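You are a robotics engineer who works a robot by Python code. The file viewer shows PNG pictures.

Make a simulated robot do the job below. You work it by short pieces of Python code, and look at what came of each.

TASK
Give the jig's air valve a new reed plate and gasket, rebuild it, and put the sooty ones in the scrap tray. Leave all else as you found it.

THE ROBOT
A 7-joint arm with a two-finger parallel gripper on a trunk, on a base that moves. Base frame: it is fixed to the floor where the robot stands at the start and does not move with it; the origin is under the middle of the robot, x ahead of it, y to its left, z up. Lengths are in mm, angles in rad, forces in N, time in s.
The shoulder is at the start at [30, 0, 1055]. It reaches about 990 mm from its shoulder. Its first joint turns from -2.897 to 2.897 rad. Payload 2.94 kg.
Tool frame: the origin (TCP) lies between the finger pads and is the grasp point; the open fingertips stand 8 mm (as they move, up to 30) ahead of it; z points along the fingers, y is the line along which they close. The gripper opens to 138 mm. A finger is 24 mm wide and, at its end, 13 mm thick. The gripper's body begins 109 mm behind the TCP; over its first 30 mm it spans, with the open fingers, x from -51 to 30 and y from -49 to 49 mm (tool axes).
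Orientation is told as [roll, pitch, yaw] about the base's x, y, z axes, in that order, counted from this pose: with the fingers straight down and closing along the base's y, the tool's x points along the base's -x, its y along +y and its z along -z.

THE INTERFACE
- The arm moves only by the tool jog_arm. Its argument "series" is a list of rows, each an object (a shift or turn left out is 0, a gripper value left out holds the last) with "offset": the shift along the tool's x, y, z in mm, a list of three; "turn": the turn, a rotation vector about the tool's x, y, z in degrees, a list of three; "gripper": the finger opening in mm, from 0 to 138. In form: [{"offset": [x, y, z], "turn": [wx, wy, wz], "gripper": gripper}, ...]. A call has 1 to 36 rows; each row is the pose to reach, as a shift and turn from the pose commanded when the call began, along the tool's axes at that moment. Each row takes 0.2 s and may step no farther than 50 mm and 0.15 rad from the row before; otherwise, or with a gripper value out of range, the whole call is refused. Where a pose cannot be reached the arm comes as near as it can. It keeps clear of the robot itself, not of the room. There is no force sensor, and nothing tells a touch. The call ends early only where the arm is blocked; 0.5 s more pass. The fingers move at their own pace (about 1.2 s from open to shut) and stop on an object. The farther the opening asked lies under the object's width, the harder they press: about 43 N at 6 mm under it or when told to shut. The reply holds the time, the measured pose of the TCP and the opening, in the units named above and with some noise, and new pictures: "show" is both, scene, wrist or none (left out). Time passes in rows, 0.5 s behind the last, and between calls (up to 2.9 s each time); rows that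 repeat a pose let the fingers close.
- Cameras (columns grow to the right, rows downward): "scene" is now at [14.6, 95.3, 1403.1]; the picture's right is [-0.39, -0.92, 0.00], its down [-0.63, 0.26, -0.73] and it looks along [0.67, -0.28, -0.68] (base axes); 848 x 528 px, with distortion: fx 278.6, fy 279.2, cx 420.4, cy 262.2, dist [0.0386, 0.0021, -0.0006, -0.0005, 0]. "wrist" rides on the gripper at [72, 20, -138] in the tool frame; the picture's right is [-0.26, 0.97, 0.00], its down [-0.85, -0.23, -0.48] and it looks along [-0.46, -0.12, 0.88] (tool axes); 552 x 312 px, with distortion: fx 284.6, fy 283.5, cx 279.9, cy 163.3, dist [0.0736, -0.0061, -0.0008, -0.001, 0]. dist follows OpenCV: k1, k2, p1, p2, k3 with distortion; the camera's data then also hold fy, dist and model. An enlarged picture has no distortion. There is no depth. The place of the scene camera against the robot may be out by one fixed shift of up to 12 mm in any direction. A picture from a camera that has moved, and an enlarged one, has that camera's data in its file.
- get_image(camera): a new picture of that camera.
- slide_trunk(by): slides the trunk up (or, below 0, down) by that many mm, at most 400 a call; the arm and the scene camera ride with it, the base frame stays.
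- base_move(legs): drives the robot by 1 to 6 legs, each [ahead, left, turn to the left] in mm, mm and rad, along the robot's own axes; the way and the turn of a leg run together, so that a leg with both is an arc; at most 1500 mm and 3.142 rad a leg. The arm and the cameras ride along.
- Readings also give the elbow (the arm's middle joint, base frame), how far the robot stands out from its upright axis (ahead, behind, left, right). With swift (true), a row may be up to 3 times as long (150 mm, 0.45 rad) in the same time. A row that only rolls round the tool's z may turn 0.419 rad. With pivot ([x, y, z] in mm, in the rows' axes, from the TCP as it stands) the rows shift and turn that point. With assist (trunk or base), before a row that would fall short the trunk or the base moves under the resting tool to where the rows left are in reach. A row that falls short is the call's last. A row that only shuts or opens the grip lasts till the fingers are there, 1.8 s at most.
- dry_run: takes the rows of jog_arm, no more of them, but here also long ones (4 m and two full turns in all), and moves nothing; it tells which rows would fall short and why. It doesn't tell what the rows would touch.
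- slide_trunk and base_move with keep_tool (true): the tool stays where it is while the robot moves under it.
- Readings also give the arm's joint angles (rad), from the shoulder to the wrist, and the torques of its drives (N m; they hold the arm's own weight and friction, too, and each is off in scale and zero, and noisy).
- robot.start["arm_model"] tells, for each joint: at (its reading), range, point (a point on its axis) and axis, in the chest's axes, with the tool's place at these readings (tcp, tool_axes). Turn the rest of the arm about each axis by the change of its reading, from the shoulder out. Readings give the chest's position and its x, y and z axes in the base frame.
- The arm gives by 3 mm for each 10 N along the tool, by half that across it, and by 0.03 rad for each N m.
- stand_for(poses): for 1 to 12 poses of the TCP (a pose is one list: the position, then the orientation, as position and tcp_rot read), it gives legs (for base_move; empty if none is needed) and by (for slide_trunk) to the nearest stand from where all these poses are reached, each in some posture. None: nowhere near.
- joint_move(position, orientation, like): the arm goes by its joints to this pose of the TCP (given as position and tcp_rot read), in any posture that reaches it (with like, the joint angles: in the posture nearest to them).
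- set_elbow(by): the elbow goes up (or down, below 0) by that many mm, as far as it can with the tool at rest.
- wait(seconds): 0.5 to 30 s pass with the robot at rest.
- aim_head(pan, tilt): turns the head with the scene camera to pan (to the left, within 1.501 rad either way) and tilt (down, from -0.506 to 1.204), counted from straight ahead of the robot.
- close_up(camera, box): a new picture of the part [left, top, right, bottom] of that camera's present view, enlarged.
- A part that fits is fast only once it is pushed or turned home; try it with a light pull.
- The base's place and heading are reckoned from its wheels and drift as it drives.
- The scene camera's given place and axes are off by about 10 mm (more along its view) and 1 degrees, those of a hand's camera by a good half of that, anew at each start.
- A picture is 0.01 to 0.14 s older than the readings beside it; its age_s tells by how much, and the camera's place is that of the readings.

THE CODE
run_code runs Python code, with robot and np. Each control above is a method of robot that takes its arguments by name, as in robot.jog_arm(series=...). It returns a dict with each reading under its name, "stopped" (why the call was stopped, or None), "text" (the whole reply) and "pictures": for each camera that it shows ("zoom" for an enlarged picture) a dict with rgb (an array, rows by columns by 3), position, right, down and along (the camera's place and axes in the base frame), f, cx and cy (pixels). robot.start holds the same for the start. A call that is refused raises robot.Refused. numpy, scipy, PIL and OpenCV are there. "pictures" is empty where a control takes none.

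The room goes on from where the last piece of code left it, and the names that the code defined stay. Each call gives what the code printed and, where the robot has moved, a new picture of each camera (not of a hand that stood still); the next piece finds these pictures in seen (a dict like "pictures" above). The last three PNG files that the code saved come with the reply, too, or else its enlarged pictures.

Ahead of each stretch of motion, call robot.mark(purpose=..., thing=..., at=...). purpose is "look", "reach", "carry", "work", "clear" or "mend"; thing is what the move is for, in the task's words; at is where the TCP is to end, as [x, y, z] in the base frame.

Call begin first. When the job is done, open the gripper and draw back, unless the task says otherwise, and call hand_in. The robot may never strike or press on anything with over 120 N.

Request:
begin()

```text
The code runs in /workdir/runs/start0.
t: 0.0
position: [216.6, -280.7, 1036.4]
tcp_rot: [0.0, 0.0, 0.0]
finger_gap: 138.0
joint angles: [-0.023, -0.157, -0.915, 2.07, -0.134, 1.171, -0.834]
joint torques: [-0.04, -3.06, 1.18, -6.31, -0.07, 0.1, -0.01]
elbow: [-2.1, -28.4, 1415.0]
trunk travel left (down, up): [-275.0, 179.0]
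robot x, y, heading: [1.5, -0.3, 0.002]
stands out: [283.0, 283.0, 283.0, 373.0]
chest position: [-0.1, -0.4, 1055.1]
chest axes: [[1.0, 0.0, 0.0], [0.0, 1.0, 0.0], [0.0, 0.0, 1.0]]
head pan, tilt: [-0.396, 0.752]
at 0 s; pictures: scene, wrist
```

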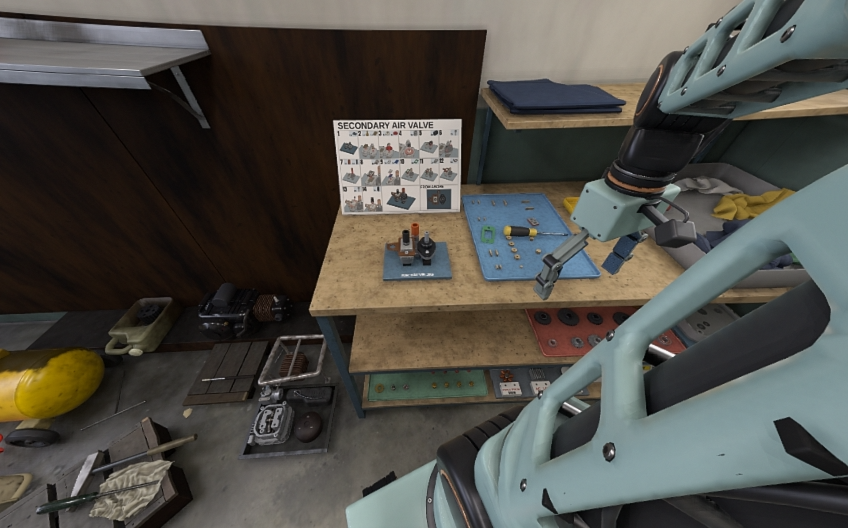

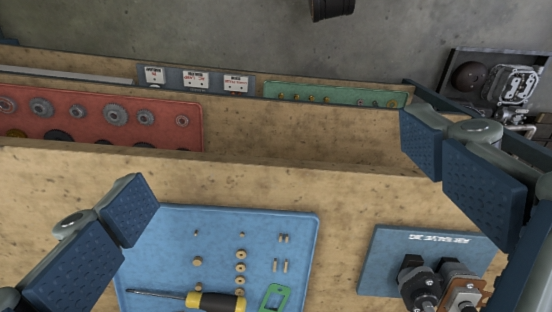

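```python
print(robot.start.keys())
print(robot.start['arm_model'])
from PIL import Image
def zoom(cam, box, name):
    r = robot.close_up(camera=cam, box=box)
    p = r['pictures']['zoom']
    Image.fromarray(p['rgb']).save(name)
    print(name, p['rgb'].shape, {k:v for k,v in p.items() if k!='rgb'})
    return p
z1 = zoom('scene',[328,115,468,218],'poster.png')
z2 = zoom('scene',[370,212,470,288],'jig.png')
z3 = zoom('scene',[455,185,610,290],'tray.png')
```

```text
dict_keys(['stopped', 'text', 't', 'position', 'tcp_rot', 'finger_gap', 'joint angles', 'joint torques', 'elbow', 'trunk travel left (down, up)', 'robot x, y, heading', 'stands out', 'chest position', 'chest axes', 'head pan, tilt', 'pictures', 'arm_model'])
{'at': [-0.02199, -0.15691, -0.91508, 2.06961, -0.13474, 1.17146, -0.83427], 'range': [[-2.86234, 2.86234], [-1.46608, 2.05949], [-2.56563, 2.56563], [0.03491, 2.56563], [-2.86234, 2.86234], [-2.00713, 2.00713], [-3.00197, 3.00197]], 'point': [[30.0, 0.0, -140.0], [30.0, 0.0, 0.0], [13.1, -0.4, 106.7], [-5.0, -27.9, 358.8], [69.7, -117.2, 346.5], [217.0, -279.6, 253.9], [217.0, -279.6, 183.9]], 'axis': [[0.0, 0.0, -1.0], [-0.022, 0.9998, 0.0], [-0.1562, -0.0035, 0.9877], [0.7692, 0.6268, 0.1239], [0.6188, -0.6825, -0.3889], [0.7409, 0.6717, 0.0], [-0.0001, 0.0002, -1.0]], 'slides': [False, False, False, False, False, False, False], 'tcp': [216.9, -279.6, -18.1], 'tool_axes': [[-1.0, 0.0, 0.0001], [0.0, 1.0, 0.0002], [-0.0001, 0.0002, -1.0]]}
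poster.png (527, 848, 3) {'position': array([  14.6,   95.3, 1403.1]), 'right': array([-0.3864, -0.9223,  0.    ]), 'down': array([-0.63  ,  0.264 , -0.7303]), 'along': array([ 0.6736, -0.2822, -0.6831]), 'f': 1448.8, 'cx': 539.1, 'cy': 754.6, 'age_s': 0.038}
jig.png (527, 848, 3) {'position': array([  14.6,   95.3, 1403.1]), 'right': array([-0.3864, -0.9223,  0.    ]), 'down': array([-0.63  ,  0.264 , -0.7303]), 'along': array([ 0.6736, -0.2822, -0.6831]), 'f': 1937.3, 'cx': 426.6, 'cy': 347.5, 'age_s': 0.038}
tray.png (527, 848, 3) {'position': array([  14.6,   95.3, 1403.1]), 'right': array([-0.3864, -0.9223,  0.    ]), 'down': array([-0.63  ,  0.264 , -0.7303]), 'along': array([ 0.6736, -0.2822, -0.6831]), 'f': 1405.1, 'cx': -133.1, 'cy': 386.7, 'age_s': 0.038}
at 0 s; pictures: poster.png, jig.png, tray.png
```

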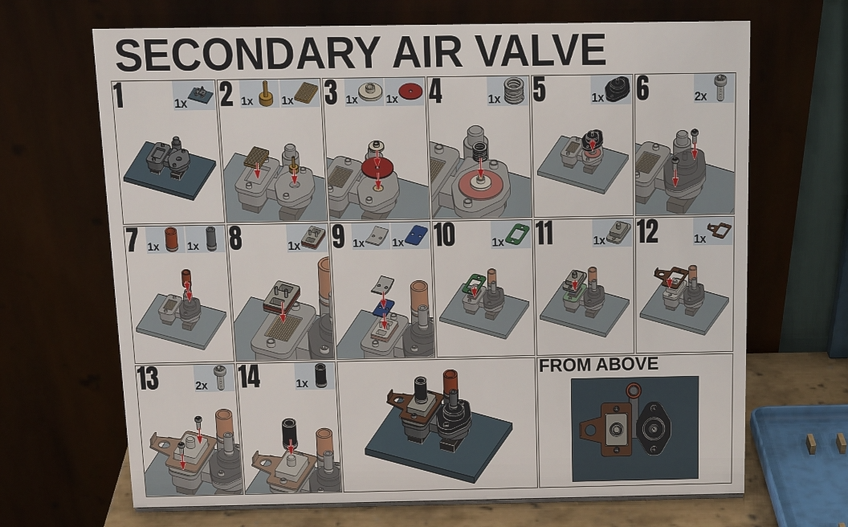

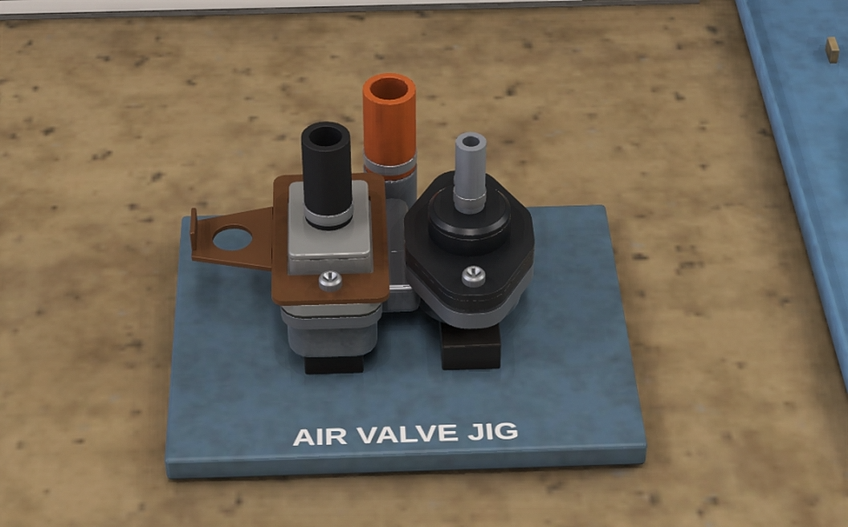

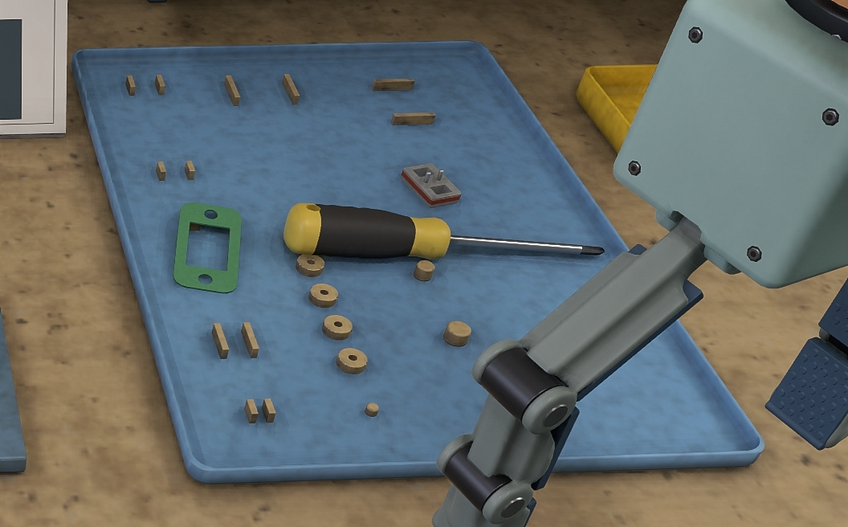

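```python
z = zoom('scene',[335,153,405,190],'p1.png')
z = zoom('scene',[395,153,465,190],'p2.png')
z = zoom('scene',[335,180,405,217],'p3.png')
```

```text
p1.png (527, 848, 3) {'position': array([  14.6,   95.3, 1403.1]), 'right': array([-0.3864, -0.9223,  0.    ]), 'down': array([-0.63  ,  0.264 , -0.7303]), 'along': array([ 0.6736, -0.2822, -0.6831]), 'f': 3397.9, 'cx': 1034.4, 'cy': 1359.4, 'age_s': 0.038}
p2.png (527, 848, 3) {'position': array([  14.6,   95.3, 1403.1]), 'right': array([-0.3864, -0.9223,  0.    ]), 'down': array([-0.63  ,  0.264 , -0.7303]), 'along': array([ 0.6736, -0.2822, -0.6831]), 'f': 3386.4, 'cx': 307.5, 'cy': 1357.1, 'age_s': 0.038}
p3.png (527, 848, 3) {'position': array([  14.6,   95.3, 1403.1]), 'right': array([-0.3864, -0.9223,  0.    ]), 'down': array([-0.63  ,  0.264 , -0.7303]), 'along': array([ 0.6736, -0.2822, -0.6831]), 'f': 3390.2, 'cx': 1034.0, 'cy': 1033.1, 'age_s': 0.038}
at 0 s; pictures: p1.png, p2.png, p3.png
```

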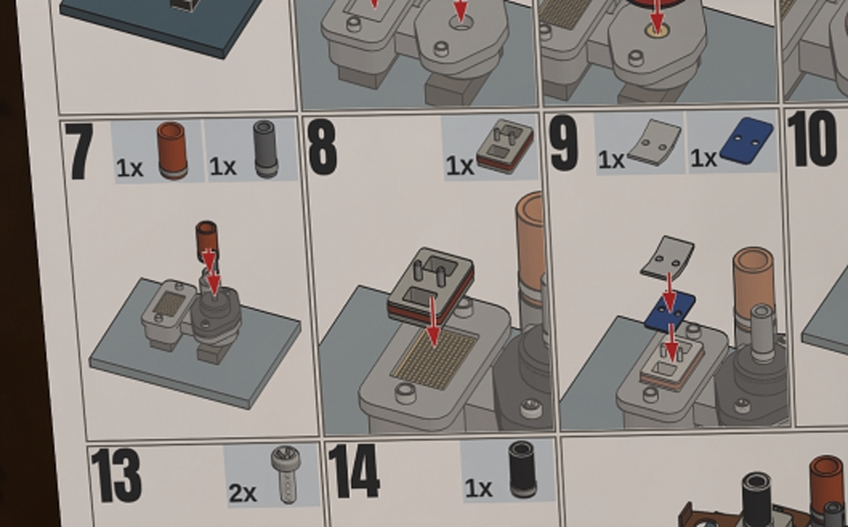

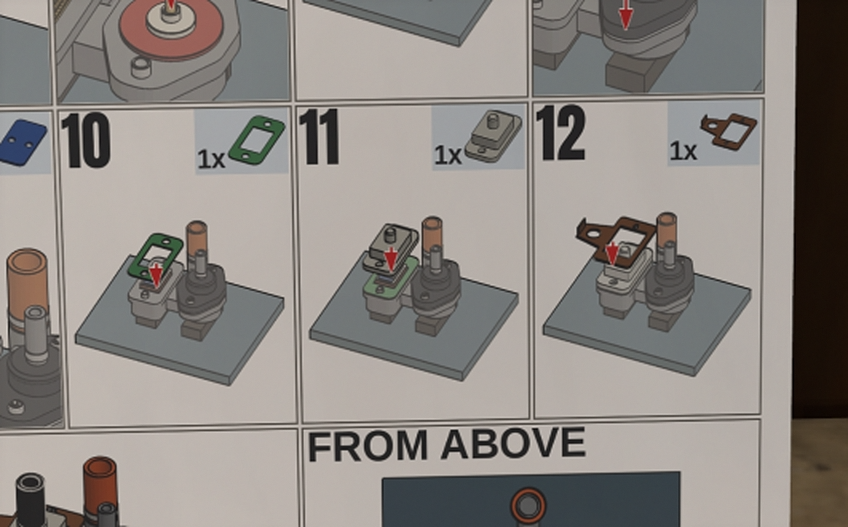

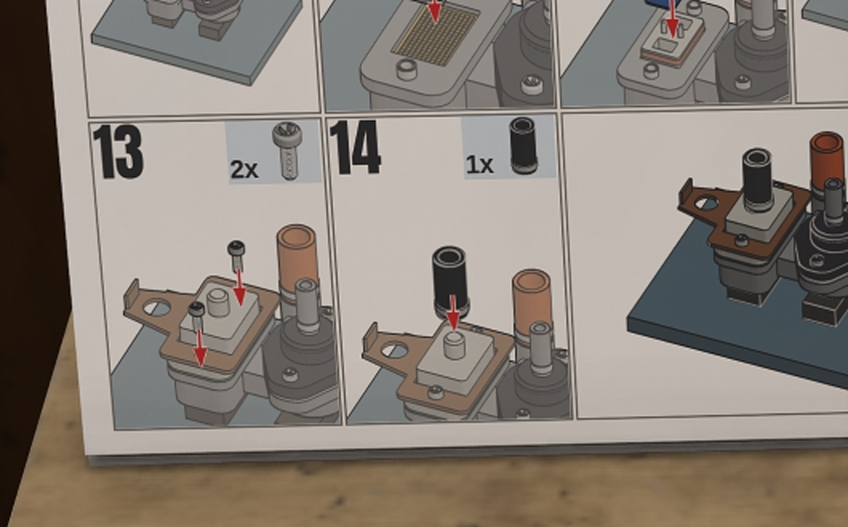

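```python
z = zoom('scene',[395,180,465,217],'p4.png')
z = zoom('scene',[335,127,405,162],'p5.png')
z = zoom('scene',[540,150,800,300],'p6.png')
```

```text
p4.png (527, 848, 3) {'position': array([  14.6,   95.3, 1403.1]), 'right': array([-0.3864, -0.9223,  0.    ]), 'down': array([-0.63  ,  0.264 , -0.7303]), 'along': array([ 0.6736, -0.2822, -0.6831]), 'f': 3378.8, 'cx': 307.8, 'cy': 1031.5, 'age_s': 0.038}
p5.png (527, 848, 3) {'position': array([  14.6,   95.3, 1403.1]), 'right': array([-0.3864, -0.9223,  0.    ]), 'down': array([-0.63  ,  0.264 , -0.7303]), 'along': array([ 0.6736, -0.2822, -0.6831]), 'f': 3405.7, 'cx': 1033.9, 'cy': 1684.7, 'age_s': 0.038}
p6.png (527, 848, 3) {'position': array([  14.6,   95.3, 1403.1]), 'right': array([-0.3864, -0.9223,  0.    ]), 'down': array([-0.63  ,  0.264 , -0.7303]), 'along': array([ 0.6736, -0.2822, -0.6831]), 'f': 992.4, 'cx': -419.9, 'cy': 393.3, 'age_s': 0.038}
at 0 s; pictures: p4.png, p5.png, p6.png
```

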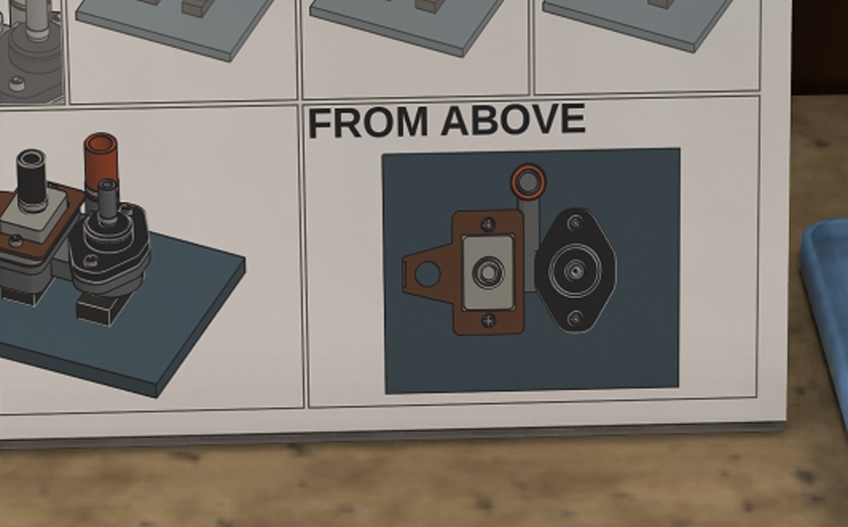

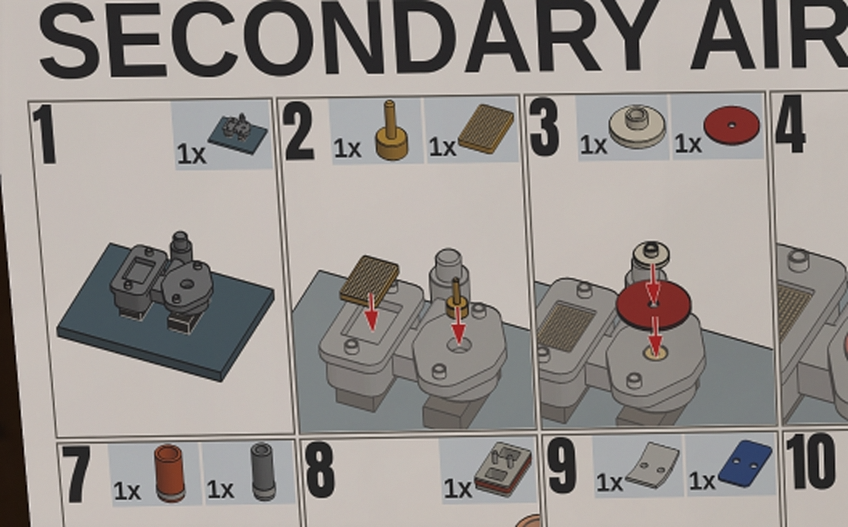

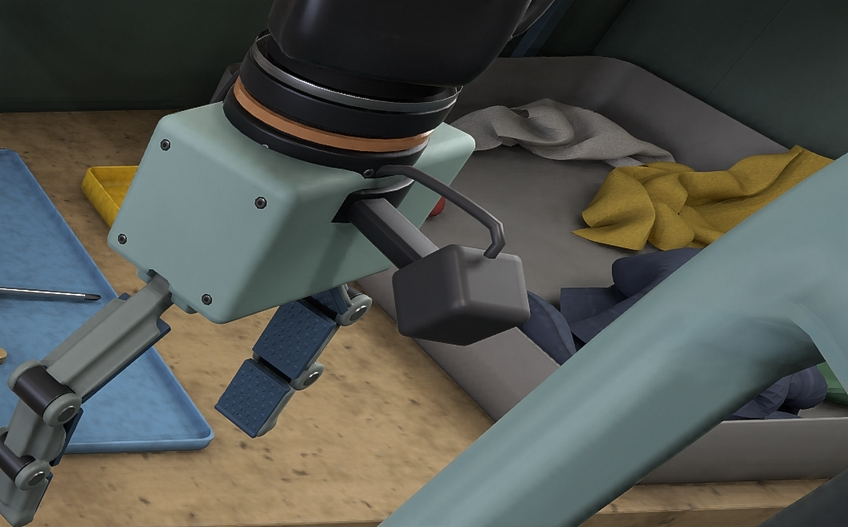

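```python
zs1 = zoom('scene',[462,190,552,246],'s1.png')
zw1 = zoom('wrist',[100,180,340,312],'w1.png')
zw2 = zoom('wrist',[350,210,530,312],'w2.png')
```

```text
s1.png (527, 848, 3) {'position': array([  14.6,   95.3, 1403.1]), 'right': array([-0.3864, -0.9223,  0.    ]), 'down': array([-0.63  ,  0.264 , -0.7303]), 'along': array([ 0.6736, -0.2822, -0.6831]), 'f': 2633.3, 'cx': -389.0, 'cy': 678.0, 'age_s': 0.038}
w1.png (315, 552, 3) {'position': array([ 144.2, -260.6, 1175.1]), 'right': array([2.626e-01, 9.649e-01, 8.000e-04]), 'down': array([ 0.848 , -0.2312,  0.4769]), 'along': array([ 0.4603, -0.1245, -0.879 ]), 'f': 669.1, 'cx': 411.0, 'cy': -34.1, 'age_s': 0.038}
w2.png (315, 552, 3) {'position': array([ 144.2, -260.6, 1175.1]), 'right': array([2.626e-01, 9.649e-01, 8.000e-04]), 'down': array([ 0.848 , -0.2312,  0.4769]), 'along': array([ 0.4603, -0.1245, -0.879 ]), 'f': 883.4, 'cx': -201.3, 'cy': -139.3, 'age_s': 0.038}
at 0 s; pictures: s1.png, w1.png, w2.png
```

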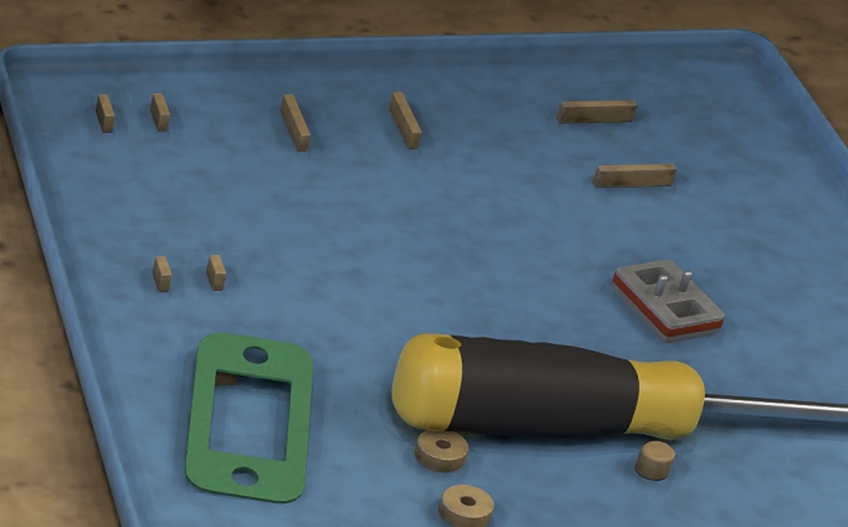

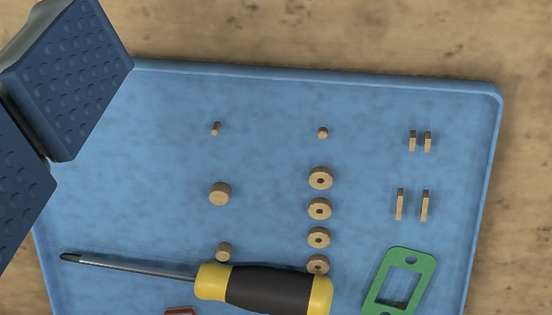

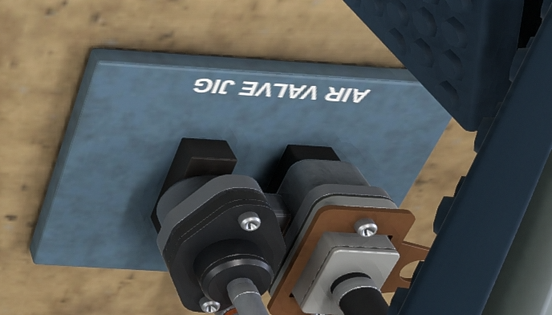

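```python
import cv2, pickle
from scipy.spatial.transform import Rotation as Rot
np.set_printoptions(precision=2, suppress=True, linewidth=160)
def ray(p,u,v):
    if 'dist' in p and p['dist'] is not None:
        K=np.array([[p['f'],0,p['cx']],[0,p.get('fy',p['f']),p['cy']],[0,0,1.]])
        x,y=cv2.undistortPoints(np.array([[[u,v]]],float),K,np.array(p['dist'],float))[0,0]
    else:
        x=(u-p['cx'])/p['f']; y=(v-p['cy'])/p['f']
    d=x*np.array(p['right'])+y*np.array(p['down'])+np.array(p['along'])
    return np.array(p['position'],float), d/np.linalg.norm(d)
def tri(*obs):
    A=np.zeros((3,3));b=np.zeros(3);rs=[]
    for p,u,v in obs:
        o,d=ray(p,u,v);M=np.eye(3)-np.outer(d,d);A+=M;b+=M@o;rs.append((o,M))
    X=np.linalg.solve(A,b)
    return X,[round(float(np.linalg.norm(M@(X-o))),2) for o,M in rs]
def onz(p,u,v,z):
    o,d=ray(p,u,v);return o+d*(z-o[2])/d[2]
def proj(p,X):
    d=np.array(X,float)-p['position'];z=d@p['along']
    x,y=d@p['right']/z,d@p['down']/z
    if 'dist' in p and p['dist'] is not None:
        k1,k2,p1,p2,k3=p['dist'];r2=x*x+y*y;s=1+k1*r2+k2*r2*r2+k3*r2**3
        x,y=x*s+2*p1*x*y+p2*(r2+2*x*x),y*s+p1*(r2+2*y*y)+2*p2*x*y
    return np.array([p['cx']+p['f']*x,p['cy']+p.get('fy',p['f'])*y])
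for n,a,b in [('ring1',(z3,352,356),(zw1,321,179)),('ring2',(z3,337,323),(zw1,319.5,210)),('ring3',(z3,323,291),(zw1,318.5,239)),('ring4',(z3,310,262),(zw1,317,266)),
  ('smallpeg',(z3,372,407),(zw1,322,133)),('bigpeg',(z3,458,329),(zw1,219,195)),('midpeg',(z3,425,266),(zw1,223,253)),('gaskethole',(z3,205,279),(zw1,411,260)),('sdtip',(z3,604,250),(zw1,60,257)),
  ('jigFR',(z2,646,447),(zw2,91,48)),('jigBR',(z2,604,205),(zw2,32,263)),('screwL',(z2,330,277),(zw2,367,230)),('screwR',(z2,474,272),(zw2,249,223))]:
    print(n,*tri(a,b))
print(seen.keys() if 'seen' in globals() else None)
print({k:v for k,v in robot.start['pictures']['wrist'].items() if k!='rgb'})
```

```text
ring1 [ 480.9  -418.61  831.83] [6.35, 6.35]
ring2 [ 512.69 -431.35  829.15] [6.06, 6.06]
ring3 [ 543.57 -443.23  827.91] [6.02, 6.02]
ring4 [ 574.47 -455.59  825.93] [5.61, 5.61]
smallpeg [ 440.91 -403.83  830.54] [6.07, 6.07]
bigpeg [ 478.77 -497.16  829.13] [6.16, 6.16]
midpeg [ 540.66 -521.63  826.44] [6.08, 6.08]
gaskethole [ 584.25 -380.68  828.  ] [5.27, 5.27]
sdtip [ 518.62 -655.98  817.17] [4.7, 4.7]
jigFR [ 476.56 -196.23  832.32] [8.75, 8.75]
jigBR [ 624.53 -249.04  834.9 ] [5.7, 5.7]
screwL [563.33 -93.05 892.39] [5.63, 5.63]
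screwR [ 544.11 -147.24  892.05] [5.77, 5.77]
dict_keys(['scene', 'wrist'])
{'position': array([ 144.2, -260.6, 1175.1]), 'right': array([0.26, 0.96, 0.  ]), 'down': array([ 0.85, -0.23,  0.48]), 'along': array([ 0.46, -0.12, -0.88]), 'f': 284.6, 'cx': 279.9, 'cy': 163.3, 'fy': 283.5, 'dist': array([ 0.07, -0.01, -0.  , -0.  ,  0.  ]), 'model': 'radial', 'age_s': 0.038}
at 0 s; pictures: none, as the robot has not moved
```

```python
S0=robot.start['pictures']['scene']
th=np.radians(-21.5);U=np.array([np.cos(th),np.sin(th),0]);V=np.array([-np.sin(th),np.cos(th),0])
def uv(X): return np.array([X@U,X@V,X[2]])
for n,p,u,v,z in [('bench FL',S0,310,310,820),('bench front mid',S0,520,302,820),('bench front R',S0,760,290,820),('bench BL',S0,342,196,820),('poster BL',z1,134,507,820),('poster BR',z1,744,505,820),('poster TL',z1,93,29,1080),
 ('jigFL',z2,166,462,832),('jigFR',z2,646,447,832),('jigBR',z2,604,205,832),('jigBL',z2,182,217,832),
 ('trayFL',z3,190,472,830),('trayFR',z3,765,452,830),('trayBL',z3,73,50,830),('trayBR',z3,484,42,830),
 ('gasket',z3,208,247,828),('reedplate',z3,431,181,830),('butt',z3,285,229,838),('neck',z3,450,240,834),('tip',z3,604,250,826),
 ('rest a1',z3,130,83,830),('rest a2',z3,160,83,830),('rest b1',z3,232,87,830),('rest b2',z3,291,86,830),('rest c1',z3,393,81,830),('rest c2',z3,413,116,830),('rest d1',z3,161,168,830),('rest d2',z3,190,167,830),
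 ('rest e1',z3,220,337,830),('rest e2',z3,250,336,830),('rest f1',z3,251,407,830),('rest f2',z3,269,406,830),('ring1',z3,352,356,830),('ring4',z3,310,262,830),('bigpeg',z3,458,329,830),('midpeg',z3,425,266,830),('smallpeg',z3,372,407,830),
 ('yellow BL',z3,587,67,845),('shelf FL',S0,507,124,1100)]:
    X=onz(p,u,v,z);print(n,X,uv(X))
```

```text
bench FL [533.51 185.89 820.  ] [428.26 368.49 820.  ]
bench front mid [ 345.71 -329.26  820.  ] [ 442.33 -179.65  820.  ]
bench front R [ 143.78 -930.31  820.  ] [ 474.74 -812.88  820.  ]
bench BL [1076.01   -3.32  820.  ] [1002.36  391.27  820.  ]
poster BL [943.43  22.78 820.  ] [869.43 366.96 820.  ]
poster BR [ 775.79 -384.04  820.  ] [862.56 -72.99 820.  ]
poster TL [1142.79  -37.5  1080.  ] [1077.02  383.95 1080.  ]
jigFL [555.88 -16.78 832.  ] [523.35 188.12 832.  ]
jigFR [ 488.12 -200.38  832.  ] [527.6   -7.54 832.  ]
jigBR [ 635.77 -255.02  832.  ] [684.99  -4.27 832.  ]
jigBL [703.65 -70.05 832.  ] [680.36 192.71 832.  ]
trayFL [ 445.15 -281.49  830.  ] [517.35 -98.75 830.  ]
trayFR [ 332.18 -591.61  830.  ] [ 525.9 -428.7  830. ]
trayBL [ 880.72 -446.94  830.  ] [983.24 -93.06 830.  ]
trayBR [ 763.41 -759.93  830.  ] [ 988.81 -427.26  830.  ]
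gasket [ 619.79 -406.18  828.  ] [ 725.53 -150.77  828.  ]
reedplate [ 622.03 -592.12  830.  ] [ 795.76 -322.94  830.  ]
butt [ 606.2  -455.82  838.  ] [ 731.08 -201.93  838.  ]
neck [ 557.6  -554.13  834.  ] [ 721.89 -311.21  834.  ]
tip [ 516.4 -651.2  826. ] [ 719.13 -416.63  826.  ]
rest a1 [ 819.19 -463.3   830.  ] [ 931.99 -130.82  830.  ]
rest a2 [ 810.19 -484.78  830.  ] [ 931.49 -154.11  830.  ]
rest b1 [ 783.59 -533.04  830.  ] [ 924.42 -208.76  830.  ]
rest b2 [ 767.18 -575.99  830.  ] [ 924.9  -254.74  830.  ]
rest c1 [ 742.7  -653.55  830.  ] [ 930.54 -335.87  830.  ]
rest c2 [ 695.89 -635.35  830.  ] [ 880.32 -336.1   830.  ]
rest d1 [ 709.83 -424.36  830.  ] [ 815.97 -134.68  830.  ]
rest d2 [ 702.89 -444.2   830.  ] [ 816.78 -155.69  830.  ]
rest e1 [ 536.7 -361.   830. ] [ 631.66 -139.18  830.  ]
rest e2 [ 530.31 -378.71  830.  ] [ 632.2 -158.   830. ]
rest f1 [ 476.34 -343.01  830.  ] [ 568.91 -144.56  830.  ]
rest f2 [ 472.97 -353.26  830.  ] [ 569.53 -155.34  830.  ]
ring1 [ 490.47 -425.61  830.  ] [ 612.33 -216.23  830.  ]
ring4 [ 577.85 -457.58  830.  ] [ 705.35 -213.96  830.  ]
bigpeg [ 485.74 -502.3   830.  ] [ 636.04 -289.33  830.  ]
midpeg [ 545.09 -524.77  830.  ] [ 699.49 -288.48  830.  ]
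smallpeg [ 448.85 -408.63  830.  ] [ 567.38 -215.69  830.  ]
yellow BL [ 682.8  -784.53  845.  ] [ 922.82 -479.69  845.  ]
shelf FL [ 815.35 -549.08 1100.  ] [ 959.86 -212.05 1100.  ]
at 0 s; pictures: none, as the robot has not moved
```

```python
import time
th=np.radians(-20.2);U=np.array([np.cos(th),np.sin(th),0]);V=np.array([-np.sin(th),np.cos(th),0]);Z=np.array([0,0,1.])
AM=robot.start['arm_model'];Q0=np.array(AM['at']);QR=np.array(AM['range']);PT=np.array(AM['point']);AX=np.array(AM['axis']);AX/=np.linalg.norm(AX,axis=1)[:,None]
RT0=np.array(AM['tool_axes']).T;TCP0=np.array(AM['tcp'])
def fk(q,full=False):
    R=np.eye(3);t=np.zeros(3);pts=[];axs=[]
    for i in range(7):
        pts.append(R@PT[i]+t);axs.append(R@AX[i])
        Ri=Rot.from_rotvec(AX[i]*(q[i]-Q0[i])).as_matrix()
        t=t+R@(PT[i]-Ri@PT[i]);R=R@Ri
    if full: return R@TCP0+t,R@RT0,np.array(pts),np.array(axs)
    return R@TCP0+t,R@RT0
def ik(p,R,q,it=100):
    q=np.array(q,float)
    for k in range(it):
        pc,Rc,pts,axs=fk(q,True)
        e=np.r_[(p-pc)/300,Rot.from_matrix(R@Rc.T).as_rotvec()]
        if np.linalg.norm(e)<1e-5:break
        J=np.vstack([np.cross(axs,pc-pts).T/300,axs.T])
        dq=J.T@np.linalg.solve(J@J.T+1e-3*np.eye(6),e)
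        dq*=min(1,0.3/np.abs(dq).max());q=np.clip(q+dq,QR[:,0],QR[:,1])
    return q,np.linalg.norm(e[:3])*300,np.linalg.norm(e[3:])
post=onz(S0,478,184,820);print('post',uv(post))
o,d=ray(S0,483,92);s=((post-o)[:2]@d[:2])/(d[:2]@d[:2]);zs=(o+s*d)[2];print('shelf z',zs, uv(o+s*d))
print('shelf FL',uv(onz(S0,507,124,zs)))
for n,u,v,z in [('FL',310,310,820),('mid',520,302,820),('legfoot',363,417,0)]:
    print(n,uv(onz(S0,u,v,z)))
a=zoom('scene',[290,280,640,450],'a.png')
b=zoom('wrist',[120,50,280,110],'b.png')
c=zoom('scene',[380,220,440,268],'c.png')
```

```text
post [1088.07 -204.97  820.  ]
shelf z 1160.7950386524158 [1095.63 -173.51 1160.8 ]
shelf FL [ 759.44 -167.93 1160.8 ]
FL [436.51 358.68 820.  ]
mid [ 438.14 -189.64  820.  ]
legfoot [453.6  337.17   0.  ]
a.png (527, 848, 3) {'position': array([  14.6,   95.3, 1403.1]), 'right': array([-0.39, -0.92,  0.  ]), 'down': array([-0.63,  0.26, -0.73]), 'along': array([ 0.67, -0.28, -0.68]), 'f': 686.9, 'cx': 318.5, 'cy': 14.6, 'age_s': 0.038}
b.png (315, 552, 3) {'position': array([ 144.2, -260.6, 1175.1]), 'right': array([0.26, 0.96, 0.  ]), 'down': array([ 0.85, -0.23,  0.48]), 'along': array([ 0.46, -0.12, -0.88]), 'f': 1006.6, 'cx': 551.3, 'cy': 448.1, 'age_s': 0.038}
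c.png (527, 848, 3) {'position': array([  14.6,   95.3, 1403.1]), 'right': array([-0.39, -0.92,  0.  ]), 'down': array([-0.63,  0.26, -0.73]), 'along': array([ 0.67, -0.28, -0.68]), 'f': 3072.2, 'cx': 538.2, 'cy': 463.2, 'age_s': 0.038}
at 0 s; pictures: a.png, b.png, c.png
```

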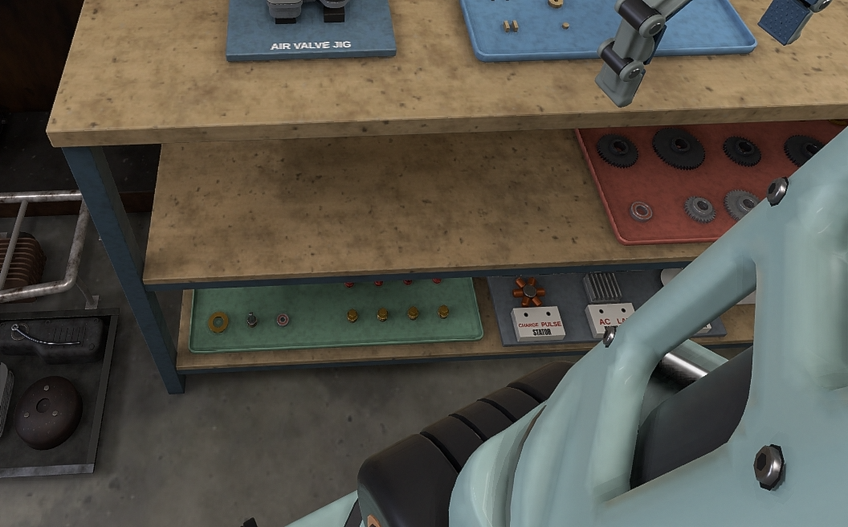

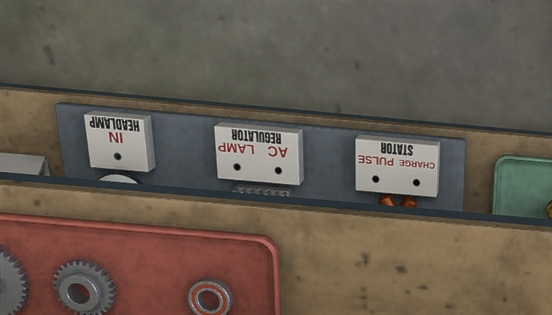

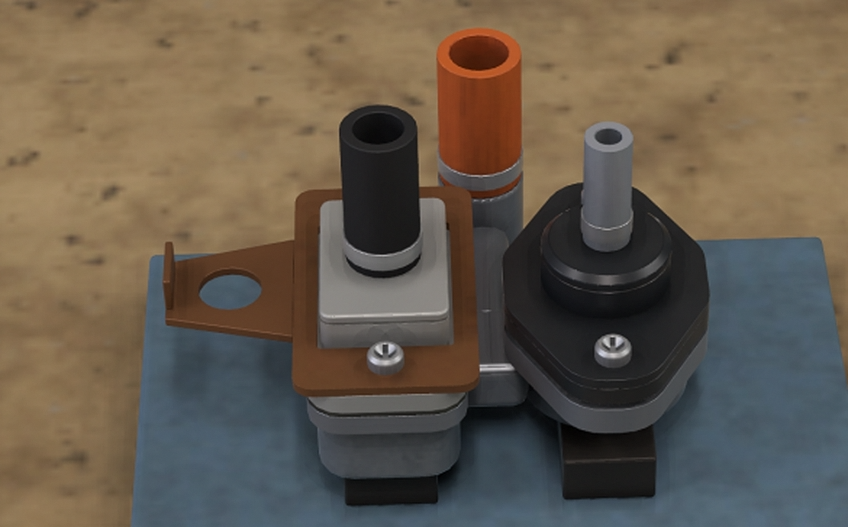

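```python
def W(u,v,z): return u*U+v*V+z*Z
goal=W(115,-70,0)[:2]-np.array([1.5,-0.3]);phi=th-0.002
A=np.array([[np.sin(phi)/phi,-(1-np.cos(phi))/phi],[(1-np.cos(phi))/phi,np.sin(phi)/phi]])
al=np.linalg.solve(A,goal);print(al,phi)
robot.mark(purpose='reach',thing="the jig's air valve",at=[round(float(x),1) for x in W(115+216,-70-280,1036)])
r=robot.base_move(legs=[[float(al[0]),float(al[1]),float(phi)]])
print(r['text'])
S1=r['pictures']['scene']
```

```text
[100.02 -89.42] -0.35455650890285456
t: 1.6
position: [189.6, -442.2, 1036.1]
tcp_rot: [-0.001, 0.0, -0.353]
finger_gap: 138.0
joint angles: [-0.023, -0.157, -0.915, 2.07, -0.134, 1.171, -0.834]
joint torques: [0.06, -3.56, 1.63, -6.16, -0.21, -0.03, 0.06]
elbow: [66.5, -130.7, 1417.0]
trunk travel left (down, up): [-275.0, 179.0]
robot x, y, heading: [82.2, -108.1, -0.353]
stands out: [283.0, 283.0, 283.0, 373.0]
chest position: [82.1, -105.4, 1056.4]
chest axes: [[0.9383, -0.3459, -0.0001], [0.3459, 0.9383, 0.0], [0.0001, 0.0, 1.0]]
head pan, tilt: [-0.396, 0.752]
at 2 s; pictures: scene, wrist
```

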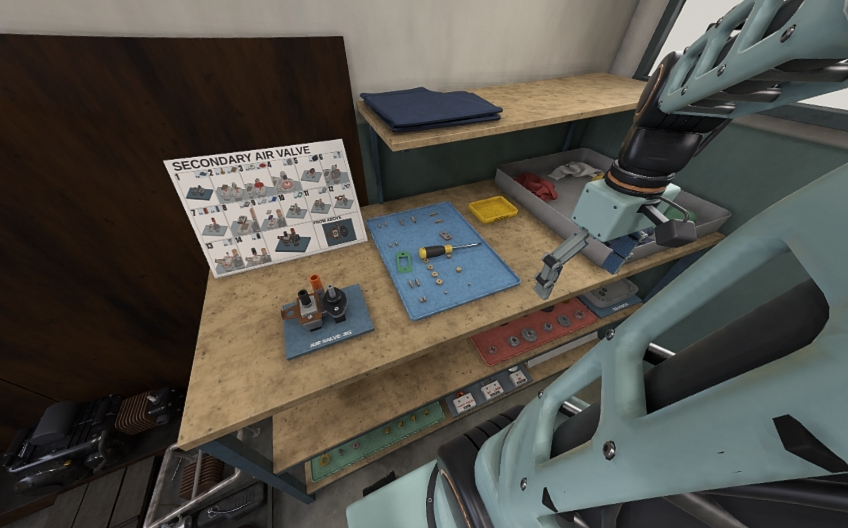

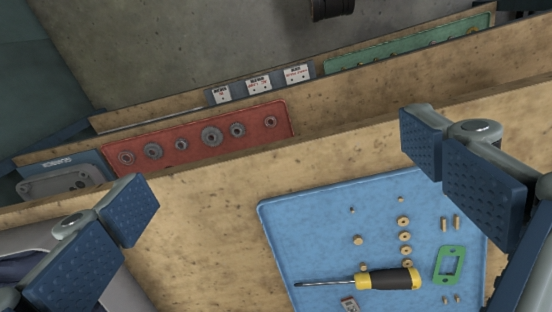

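```python
print(S1['position'],S0['position'])
print('shelf FL',*[ (uv(a),b) for a,b in [tri((S0,507,124),(S1,392,142))]])
print('shelf FL bottom',*[ (uv(a),b) for a,b in [tri((S0,507,130),(S1,393,151))]])
print('shelf BL',*[ (uv(a),b) for a,b in [tri((S0,482,90),(S1,355,103))]])
print('poster TR',*[ (uv(a),b) for a,b in [tri((z1,750,21),(S1,342,139))]])
y1=zoom('scene',[455,180,535,235],'a.png')
j1=zoom('scene',[265,265,385,365],'b.png')
t1=zoom('scene',[360,195,530,325],'c.png')
```

```text
[ 129.   -20.7 1403.1] [  14.6   95.3 1403.1]
shelf FL (array([ 809.61, -184.79, 1145.2 ]), [0.05, 0.05])
shelf FL bottom (array([ 731.  , -161.46, 1155.45]), [0.07, 0.07])
shelf BL (array([1011.56, -148.24, 1185.73]), [1.4, 1.4])
poster TR (array([ 996.83,  -90.1 , 1104.17]), [1.46, 1.46])
a.png (527, 848, 3) {'position': array([ 129. ,  -20.7, 1403.1]), 'right': array([-0.68, -0.73,  0.  ]), 'down': array([-0.5 ,  0.47, -0.73]), 'along': array([ 0.53, -0.5 , -0.68]), 'f': 2682.6, 'cx': -290.0, 'cy': 786.3, 'age_s': 0.045}
b.png (527, 848, 3) {'position': array([ 129. ,  -20.7, 1403.1]), 'right': array([-0.68, -0.73,  0.  ]), 'down': array([-0.5 ,  0.47, -0.73]), 'along': array([ 0.53, -0.5 , -0.68]), 'f': 1478.8, 'cx': 924.4, 'cy': -14.7, 'age_s': 0.045}
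c.png (527, 848, 3) {'position': array([ 129. ,  -20.7, 1403.1]), 'right': array([-0.68, -0.73,  0.  ]), 'down': array([-0.5 ,  0.47, -0.73]), 'along': array([ 0.53, -0.5 , -0.68]), 'f': 1133.8, 'cx': 324.8, 'cy': 272.0, 'age_s': 0.045}
at 2 s; pictures: a.png, b.png, c.png
```

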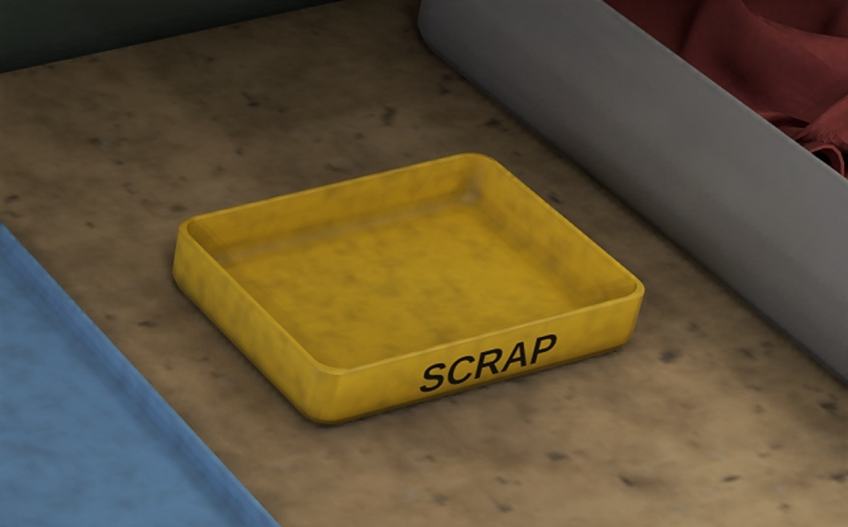

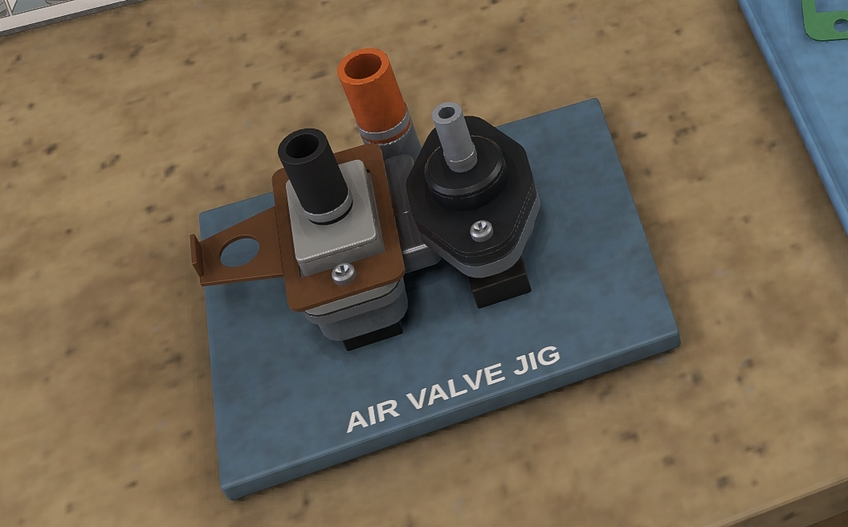

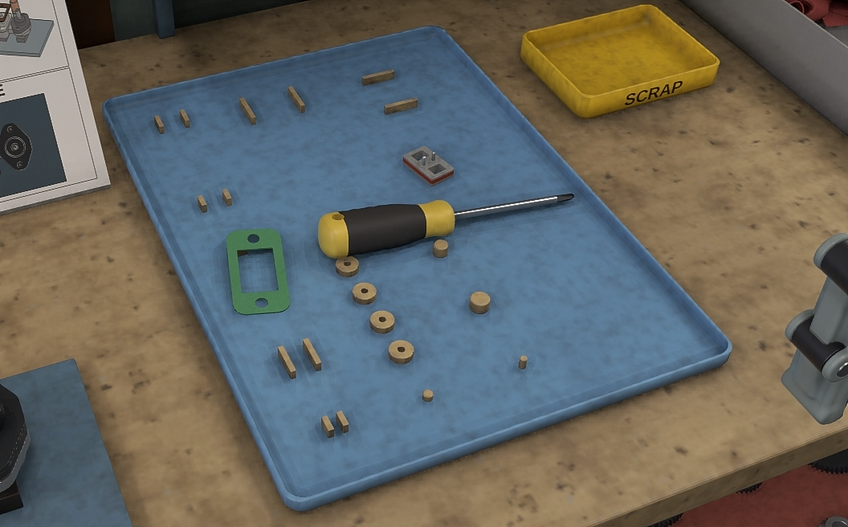

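```python
rs=[robot.get_image(camera='wrist') for i in range(6)]
print(rs[0].keys());print(rs[0]['text'])
for r in rs:
    p=r['pictures']['wrist'];print(r.get('t'),r.get('position'),r.get('tcp_rot'),r.get('finger_gap'),p['position'],list(p['along']),list(p['right']))
for n,a,b in [('hose top',(z2,326,136),(j1,302,147)),('orange top',(z2,389,87),(j1,364,66)),('grey top',(z2,471,141),(j1,447,111)),('screwL',(z2,330,277),(j1,343,270)),('screwR',(z2,474,272),(j1,482,228)),('jigFR',(z2,646,447),(j1,680,331)),('ring1',(z3,352,356),(t1,401,348)),('ring4',(z3,310,262),(t1,347,263)),('bigpeg',(z3,458,329),(t1,480,298))]:
    X,e=tri(a,b);print(n,uv(X),e)
for n,u,v in [('BL',178,222),('BR',478,152),('FR',645,287),('FL',322,373)]:
    print('scrap',n,uv(onz(y1,u,v,845)))
```

```text
dict_keys(['stopped', 'text', 'taken', 'pictures'])
taken
None None None None [ 127.7 -398.6 1175.8] [np.float64(0.3891), np.float64(-0.2742), np.float64(-0.8795)] [np.float64(0.5791), np.float64(0.8152), np.float64(0.002)]
None None None None [ 127.7 -398.6 1175.8] [np.float64(0.3891), np.float64(-0.2742), np.float64(-0.8795)] [np.float64(0.5791), np.float64(0.8152), np.float64(0.002)]
None None None None [ 127.7 -398.6 1175.8] [np.float64(0.3891), np.float64(-0.2742), np.float64(-0.8795)] [np.float64(0.5791), np.float64(0.8152), np.float64(0.002)]
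None None None None [ 127.7 -398.6 1175.8] [np.float64(0.3891), np.float64(-0.2742), np.float64(-0.8795)] [np.float64(0.5791), np.float64(0.8152), np.float64(0.002)]
None None None None [ 127.7 -398.6 1175.8] [np.float64(0.3891), np.float64(-0.2742), np.float64(-0.8795)] [np.float64(0.5791), np.float64(0.8152), np.float64(0.002)]
None None None None [ 127.7 -398.6 1175.8] [np.float64(0.3891), np.float64(-0.2742), np.float64(-0.8795)] [np.float64(0.5791), np.float64(0.8152), np.float64(0.002)]
hose top [583.87 105.79 950.99] [1.15, 1.15]
orange top [642.05  79.55 931.52] [1.63, 1.63]
grey top [588.7   49.26 943.18] [1.1, 1.1]
screwL [558.51 106.03 900.87] [1.26, 1.26]
screwR [555.56  49.17 903.83] [1.43, 1.43]
jigFR [516.18 -18.54 842.75] [1.38, 1.38]
ring1 [ 588.72 -222.01  846.55] [1.39, 1.39]
ring4 [ 683.58 -223.94  842.86] [1.43, 1.43]
bigpeg [ 610.82 -293.96  846.08] [1.42, 1.42]
scrap BL [ 906.36 -500.8   845.  ]
scrap BR [ 906.07 -640.71  845.  ]
scrap FR [ 796.94 -640.97  845.  ]
scrap FL [ 795.32 -496.78  845.  ]
at 2 s; pictures: none, as the robot has not moved
```

```python
from scipy.interpolate import CubicSpline
from scipy.spatial.transform import Slerp
R00=np.array([[-1,0,0],[0,1,0],[0,0,-1.]])
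def Rz(a): return Rot.from_euler('z',a).as_matrix()
def R_from_rpy(rpy): return Rot.from_euler('xyz',rpy).as_matrix()@R00
def rpy_of(R): return Rot.from_matrix(R@R00.T).as_euler('xyz')
def RB(yaw=0,tilt=0,side=0):
    # yaw (deg) from bench heading; tilt: fingers lean forward (away from camera side) about closing axis; side: lean about tool x
    return Rz(th+np.radians(yaw))@Rot.from_euler('y',-np.radians(tilt)).as_matrix()@Rot.from_euler('x',np.radians(side)).as_matrix()@R00
CMD={'p':np.array([189.6,-442.2,1036.1]),'R':R_from_rpy([0,0,-0.353]),'g':138.}
LOG=[];LAST={}
def rows_from(poses):
    rows=[]
    for p,R,g in poses:
        off=CMD['R'].T@(p-CMD['p']);rv=Rot.from_matrix(CMD['R'].T@R).as_rotvec(degrees=True)
        row={'offset':[round(float(x),3) for x in off],'turn':[round(float(x),4) for x in rv]}
        if g is not None: row['gripper']=round(float(g),2)
        rows.append(row)
    return rows
def send(poses,show=None,quiet=False,**kw):
    rows=rows_from(poses)
    r=robot.jog_arm(series=rows,**({'show':show} if show else {}),**kw)
    CMD['p']=np.array(poses[-1][0],float);CMD['R']=poses[-1][1]
    for p,R,g in poses:
        if g is not None: CMD['g']=g
    note(r,quiet);return r
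def note(r,quiet=False):
    LAST.clear();LAST.update(r)
    pm=np.array(r['position']);Rm=R_from_rpy(r['tcp_rot'])
    LOG.append(dict(p=CMD['p'].copy(),R=CMD['R'].copy(),pm=pm,Rm=Rm,q=np.array(r['joint angles']),gap=r['finger_gap'],tq=np.array(r['joint torques']),chest=np.array(r['chest position']),t=r['t']))
    if r['stopped']: print('STOPPED',r['stopped'],r['text'])
    if not quiet: print('t',r['t'],'cmd',uv(CMD['p']),'err',uv(pm-CMD['p']),'rot err',np.degrees(Rot.from_matrix(Rm@CMD['R'].T).as_rotvec()),'gap',r['finger_gap'],'\n  q',np.array(r['joint angles']),'tq',np.array(r['joint torques']),'elbow',uv(np.array(r['elbow'])),'trunk',r['trunk travel left (down, up)'])
def path(wps,vmax=42,wmax=0.125,blend=30,nmin=2,g=None,gspan=(0,1),start=None):
    # wps: list of (p,R); rounded corners, eased timing
    p0,R0=(CMD['p'],CMD['R']) if start is None else start
    P=[np.array(p0,float)]+[np.array(w[0],float) for w in wps];Rs=[R0]+[w[1] for w in wps]
    L=[max(np.linalg.norm(P[i+1]-P[i])/vmax,Rot.from_matrix(Rs[i].T@Rs[i+1]).magnitude()/wmax,1e-6) for i in range(len(wps))]
    T=np.r_[0,np.cumsum(L)];sl=Slerp(T,Rot.from_matrix(np.array(Rs)));P=np.array(P)
    def lin(t): return np.array([np.interp(t,T,P[:,k]) for k in range(3)])
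    def pos(t):
        for i in range(1,len(P)-1):
            a=min(blend/max(np.linalg.norm(P[i]-P[i-1]),1e-6),0.5)*L[i-1];b=min(blend/max(np.linalg.norm(P[i+1]-P[i]),1e-6),0.5)*L[i]
            if T[i]-a<t<T[i]+b:
                s=(t-T[i]+a)/(a+b);return (1-s)**2*lin(T[i]-a)+2*s*(1-s)*P[i]+s*s*lin(T[i]+b)
        return lin(t)
    tot=T[-1];ramp=min(2.0,max(tot,1.0));n=max(nmin,int(np.ceil(tot+ramp)))
    ra=min(ramp,n/2);tt=np.linspace(0,n,n*50+1);vel=np.clip(np.minimum(tt,n-tt)/ra,0,1);s=np.r_[0,np.cumsum((vel[1:]+vel[:-1])/2)];s=s/s[-1]*tot
    out=[]
    for k in range(1,n+1):
        t=min(s[k*50],tot);gg=None
        if g is not None and k/n>=gspan[0]: gg=g
        out.append((pos(t),sl(t).as_matrix(),gg))
    return out
def go(wps,show=None,**kw):
    ps=path(wps,**kw);r=None
    while ps:
        r=send(ps[:36],show=show if len(ps)<=36 else None);ps=ps[36:]
        if r['stopped']:break
    return r
def grip(g):
    return send([(CMD['p'],CMD['R'],g)])
def mark(pu,thing,p): robot.mark(purpose=pu,thing=thing,at=[round(float(x),1) for x in p])
SH=[]
def shot(cam,box=None,name=None):
    if box is None: p=robot.get_image(camera=cam)['pictures'][cam]
    else: p=robot.close_up(camera=cam,box=[int(round(x)) for x in box])['pictures']['zoom']
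    p=dict(p);p['cam']=cam;p['cp']=CMD['p'].copy();p['cR']=CMD['R'].copy();p['log']=len(LOG)-1;SH.append(p);p['id']=len(SH)-1
    if name: Image.fromarray(p['rgb']).save(name)
    return p
ps=path([(W(530,30,1060),RB())],g=50)
print(robot.dry_run(series=rows_from(ps))['text'])
mark('reach','black hose',W(590,110,945))
r=send(ps)
wa=shot('wrist');sa=shot('scene')
```

```text
every row is in reach
t 5.0 cmd [ 530.   30. 1060.] err [-0.47  0.52 -0.7 ] rot err [-0.11  0.04 -0.08] gap 50.5 
  q [-0.6   0.07 -0.36  1.83  0.02  1.24  0.24] tq [ 0.13 -9.83 -0.16 -6.25  0.01  0.03 -0.01] elbow [ 195.26  -47.93 1412.2 ] trunk [-275.0, 179.0]
at 5 s; pictures: scene, wrist
```

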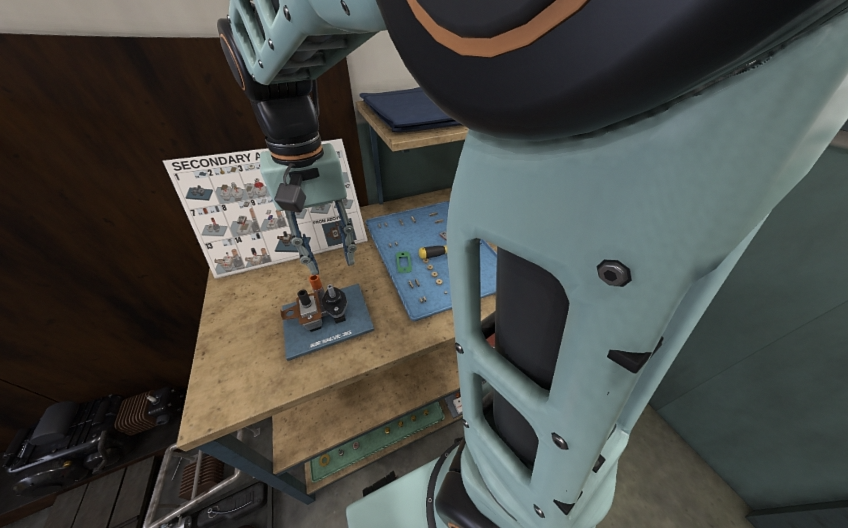

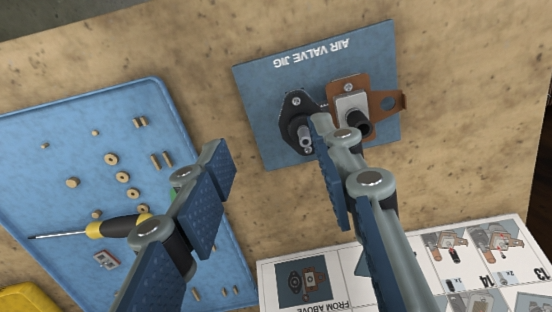

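```python
wa1=shot('wrist',[225,10,425,175],'a.png')
sa1=shot('scene',[255,170,385,290],'b.png')
wa2=shot('wrist',[310,65,412,145],'c.png')
wa3=shot('wrist',[0,70,240,300])
sa2=shot('scene',[270,268,370,340])
```

```text
at 5 s; pictures: a.png, b.png, c.png
```

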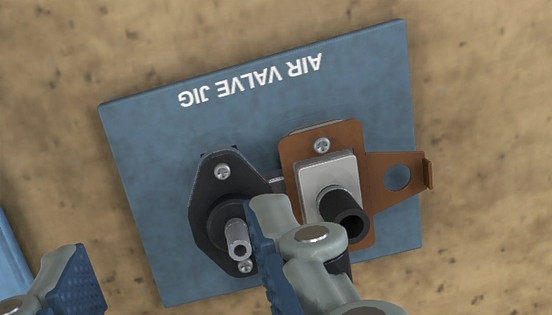

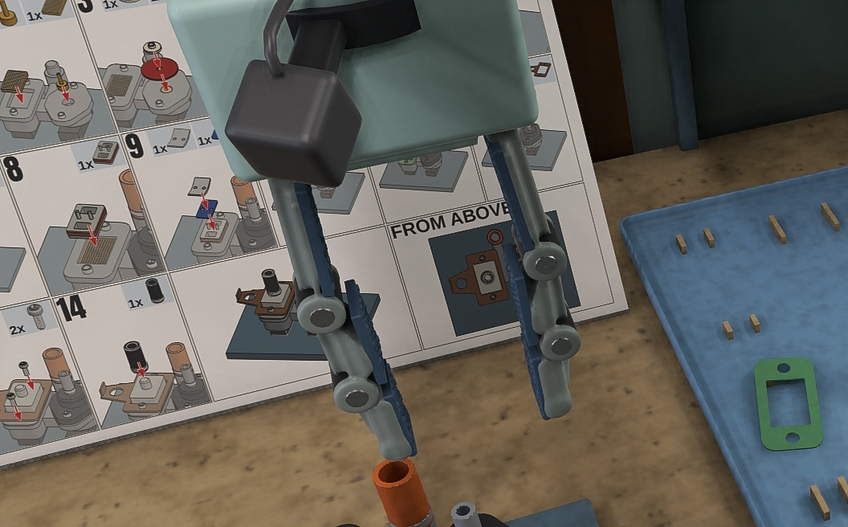

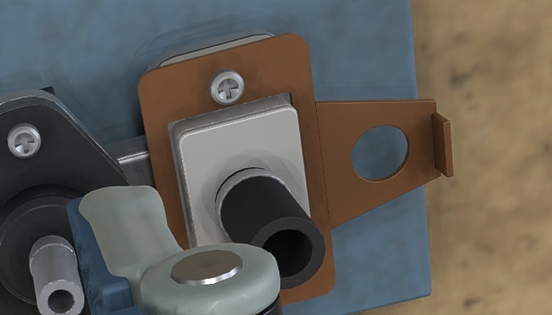

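```python
for n,a,b in [('hose top',(wa2,288,249),(j1,302,147)),('grey top',(wa2,60,299),(j1,447,111)),('screwL',(wa2,228,87),(j1,343,270)),('screwR',(wa2,24,141),(j1,482,228)),('jigFR',(wa1,99,104),(j1,680,331)),('jigFL',(wa1,405,18),(j1,223,487)),('jigBR',(wa1,163,307),(j1,597,98)),('hole',(wa2,380,153),(j1,238,251))]:
    X,e=tri(a,b);print(n,uv(X),e)
def totool(X,p=None,R=None):
    p=CMD['p'] if p is None else p;R=CMD['R'] if R is None else R
    return R.T@(X-p)
X,e=tri((wa1,246,200),(sa1,416,455));print('left finger inner near corner',totool(X),e)
X,e=tri((wa1,82,245),(sa1,543,418));print('right finger inner near corner',totool(X),e)
X,e=tri((wa1,310,234),(sa1,356,398));print('left knuckle',totool(X),e)
W1=None
```

```text
hose top [561.85  98.7  971.31] [2.47, 2.47]
grey top [560.34  46.55 970.77] [0.39, 0.39]
screwL [537.72  99.05 923.7 ] [2.2, 2.2]
screwR [537.42  46.43 924.03] [0.58, 0.58]
jigFR [497.36 -16.05 868.03] [1.72, 1.72]
jigFL [498.99 163.28 865.02] [3.08, 3.08]
jigBR [627.93 -14.98 883.24] [0.96, 0.96]
hole [566.31 135.99 919.33] [3.67, 3.67]
left finger inner near corner [23.69 23.85 -0.72] [0.8, 0.8]
right finger inner near corner [ 21.74 -24.35   0.58] [1.31, 1.31]
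left knuckle [ 26.88  35.34 -38.04] [2.03, 2.03]
at 5 s; pictures: none, as the robot has not moved
```

```python
W1=rs[0]['pictures']['wrist']
def up(p,box,s,name):
    l,t,r_,b=box;im=Image.fromarray(p['rgb']).crop(box).resize(((r_-l)*s,(b-t)*s),Image.BICUBIC);im.save(name)
up(W1,(250,160,490,312),4,'a.png');up(wa,(0,70,240,300),4,'b.png')
```

```text
at 5 s; pictures: a.png, b.png
```

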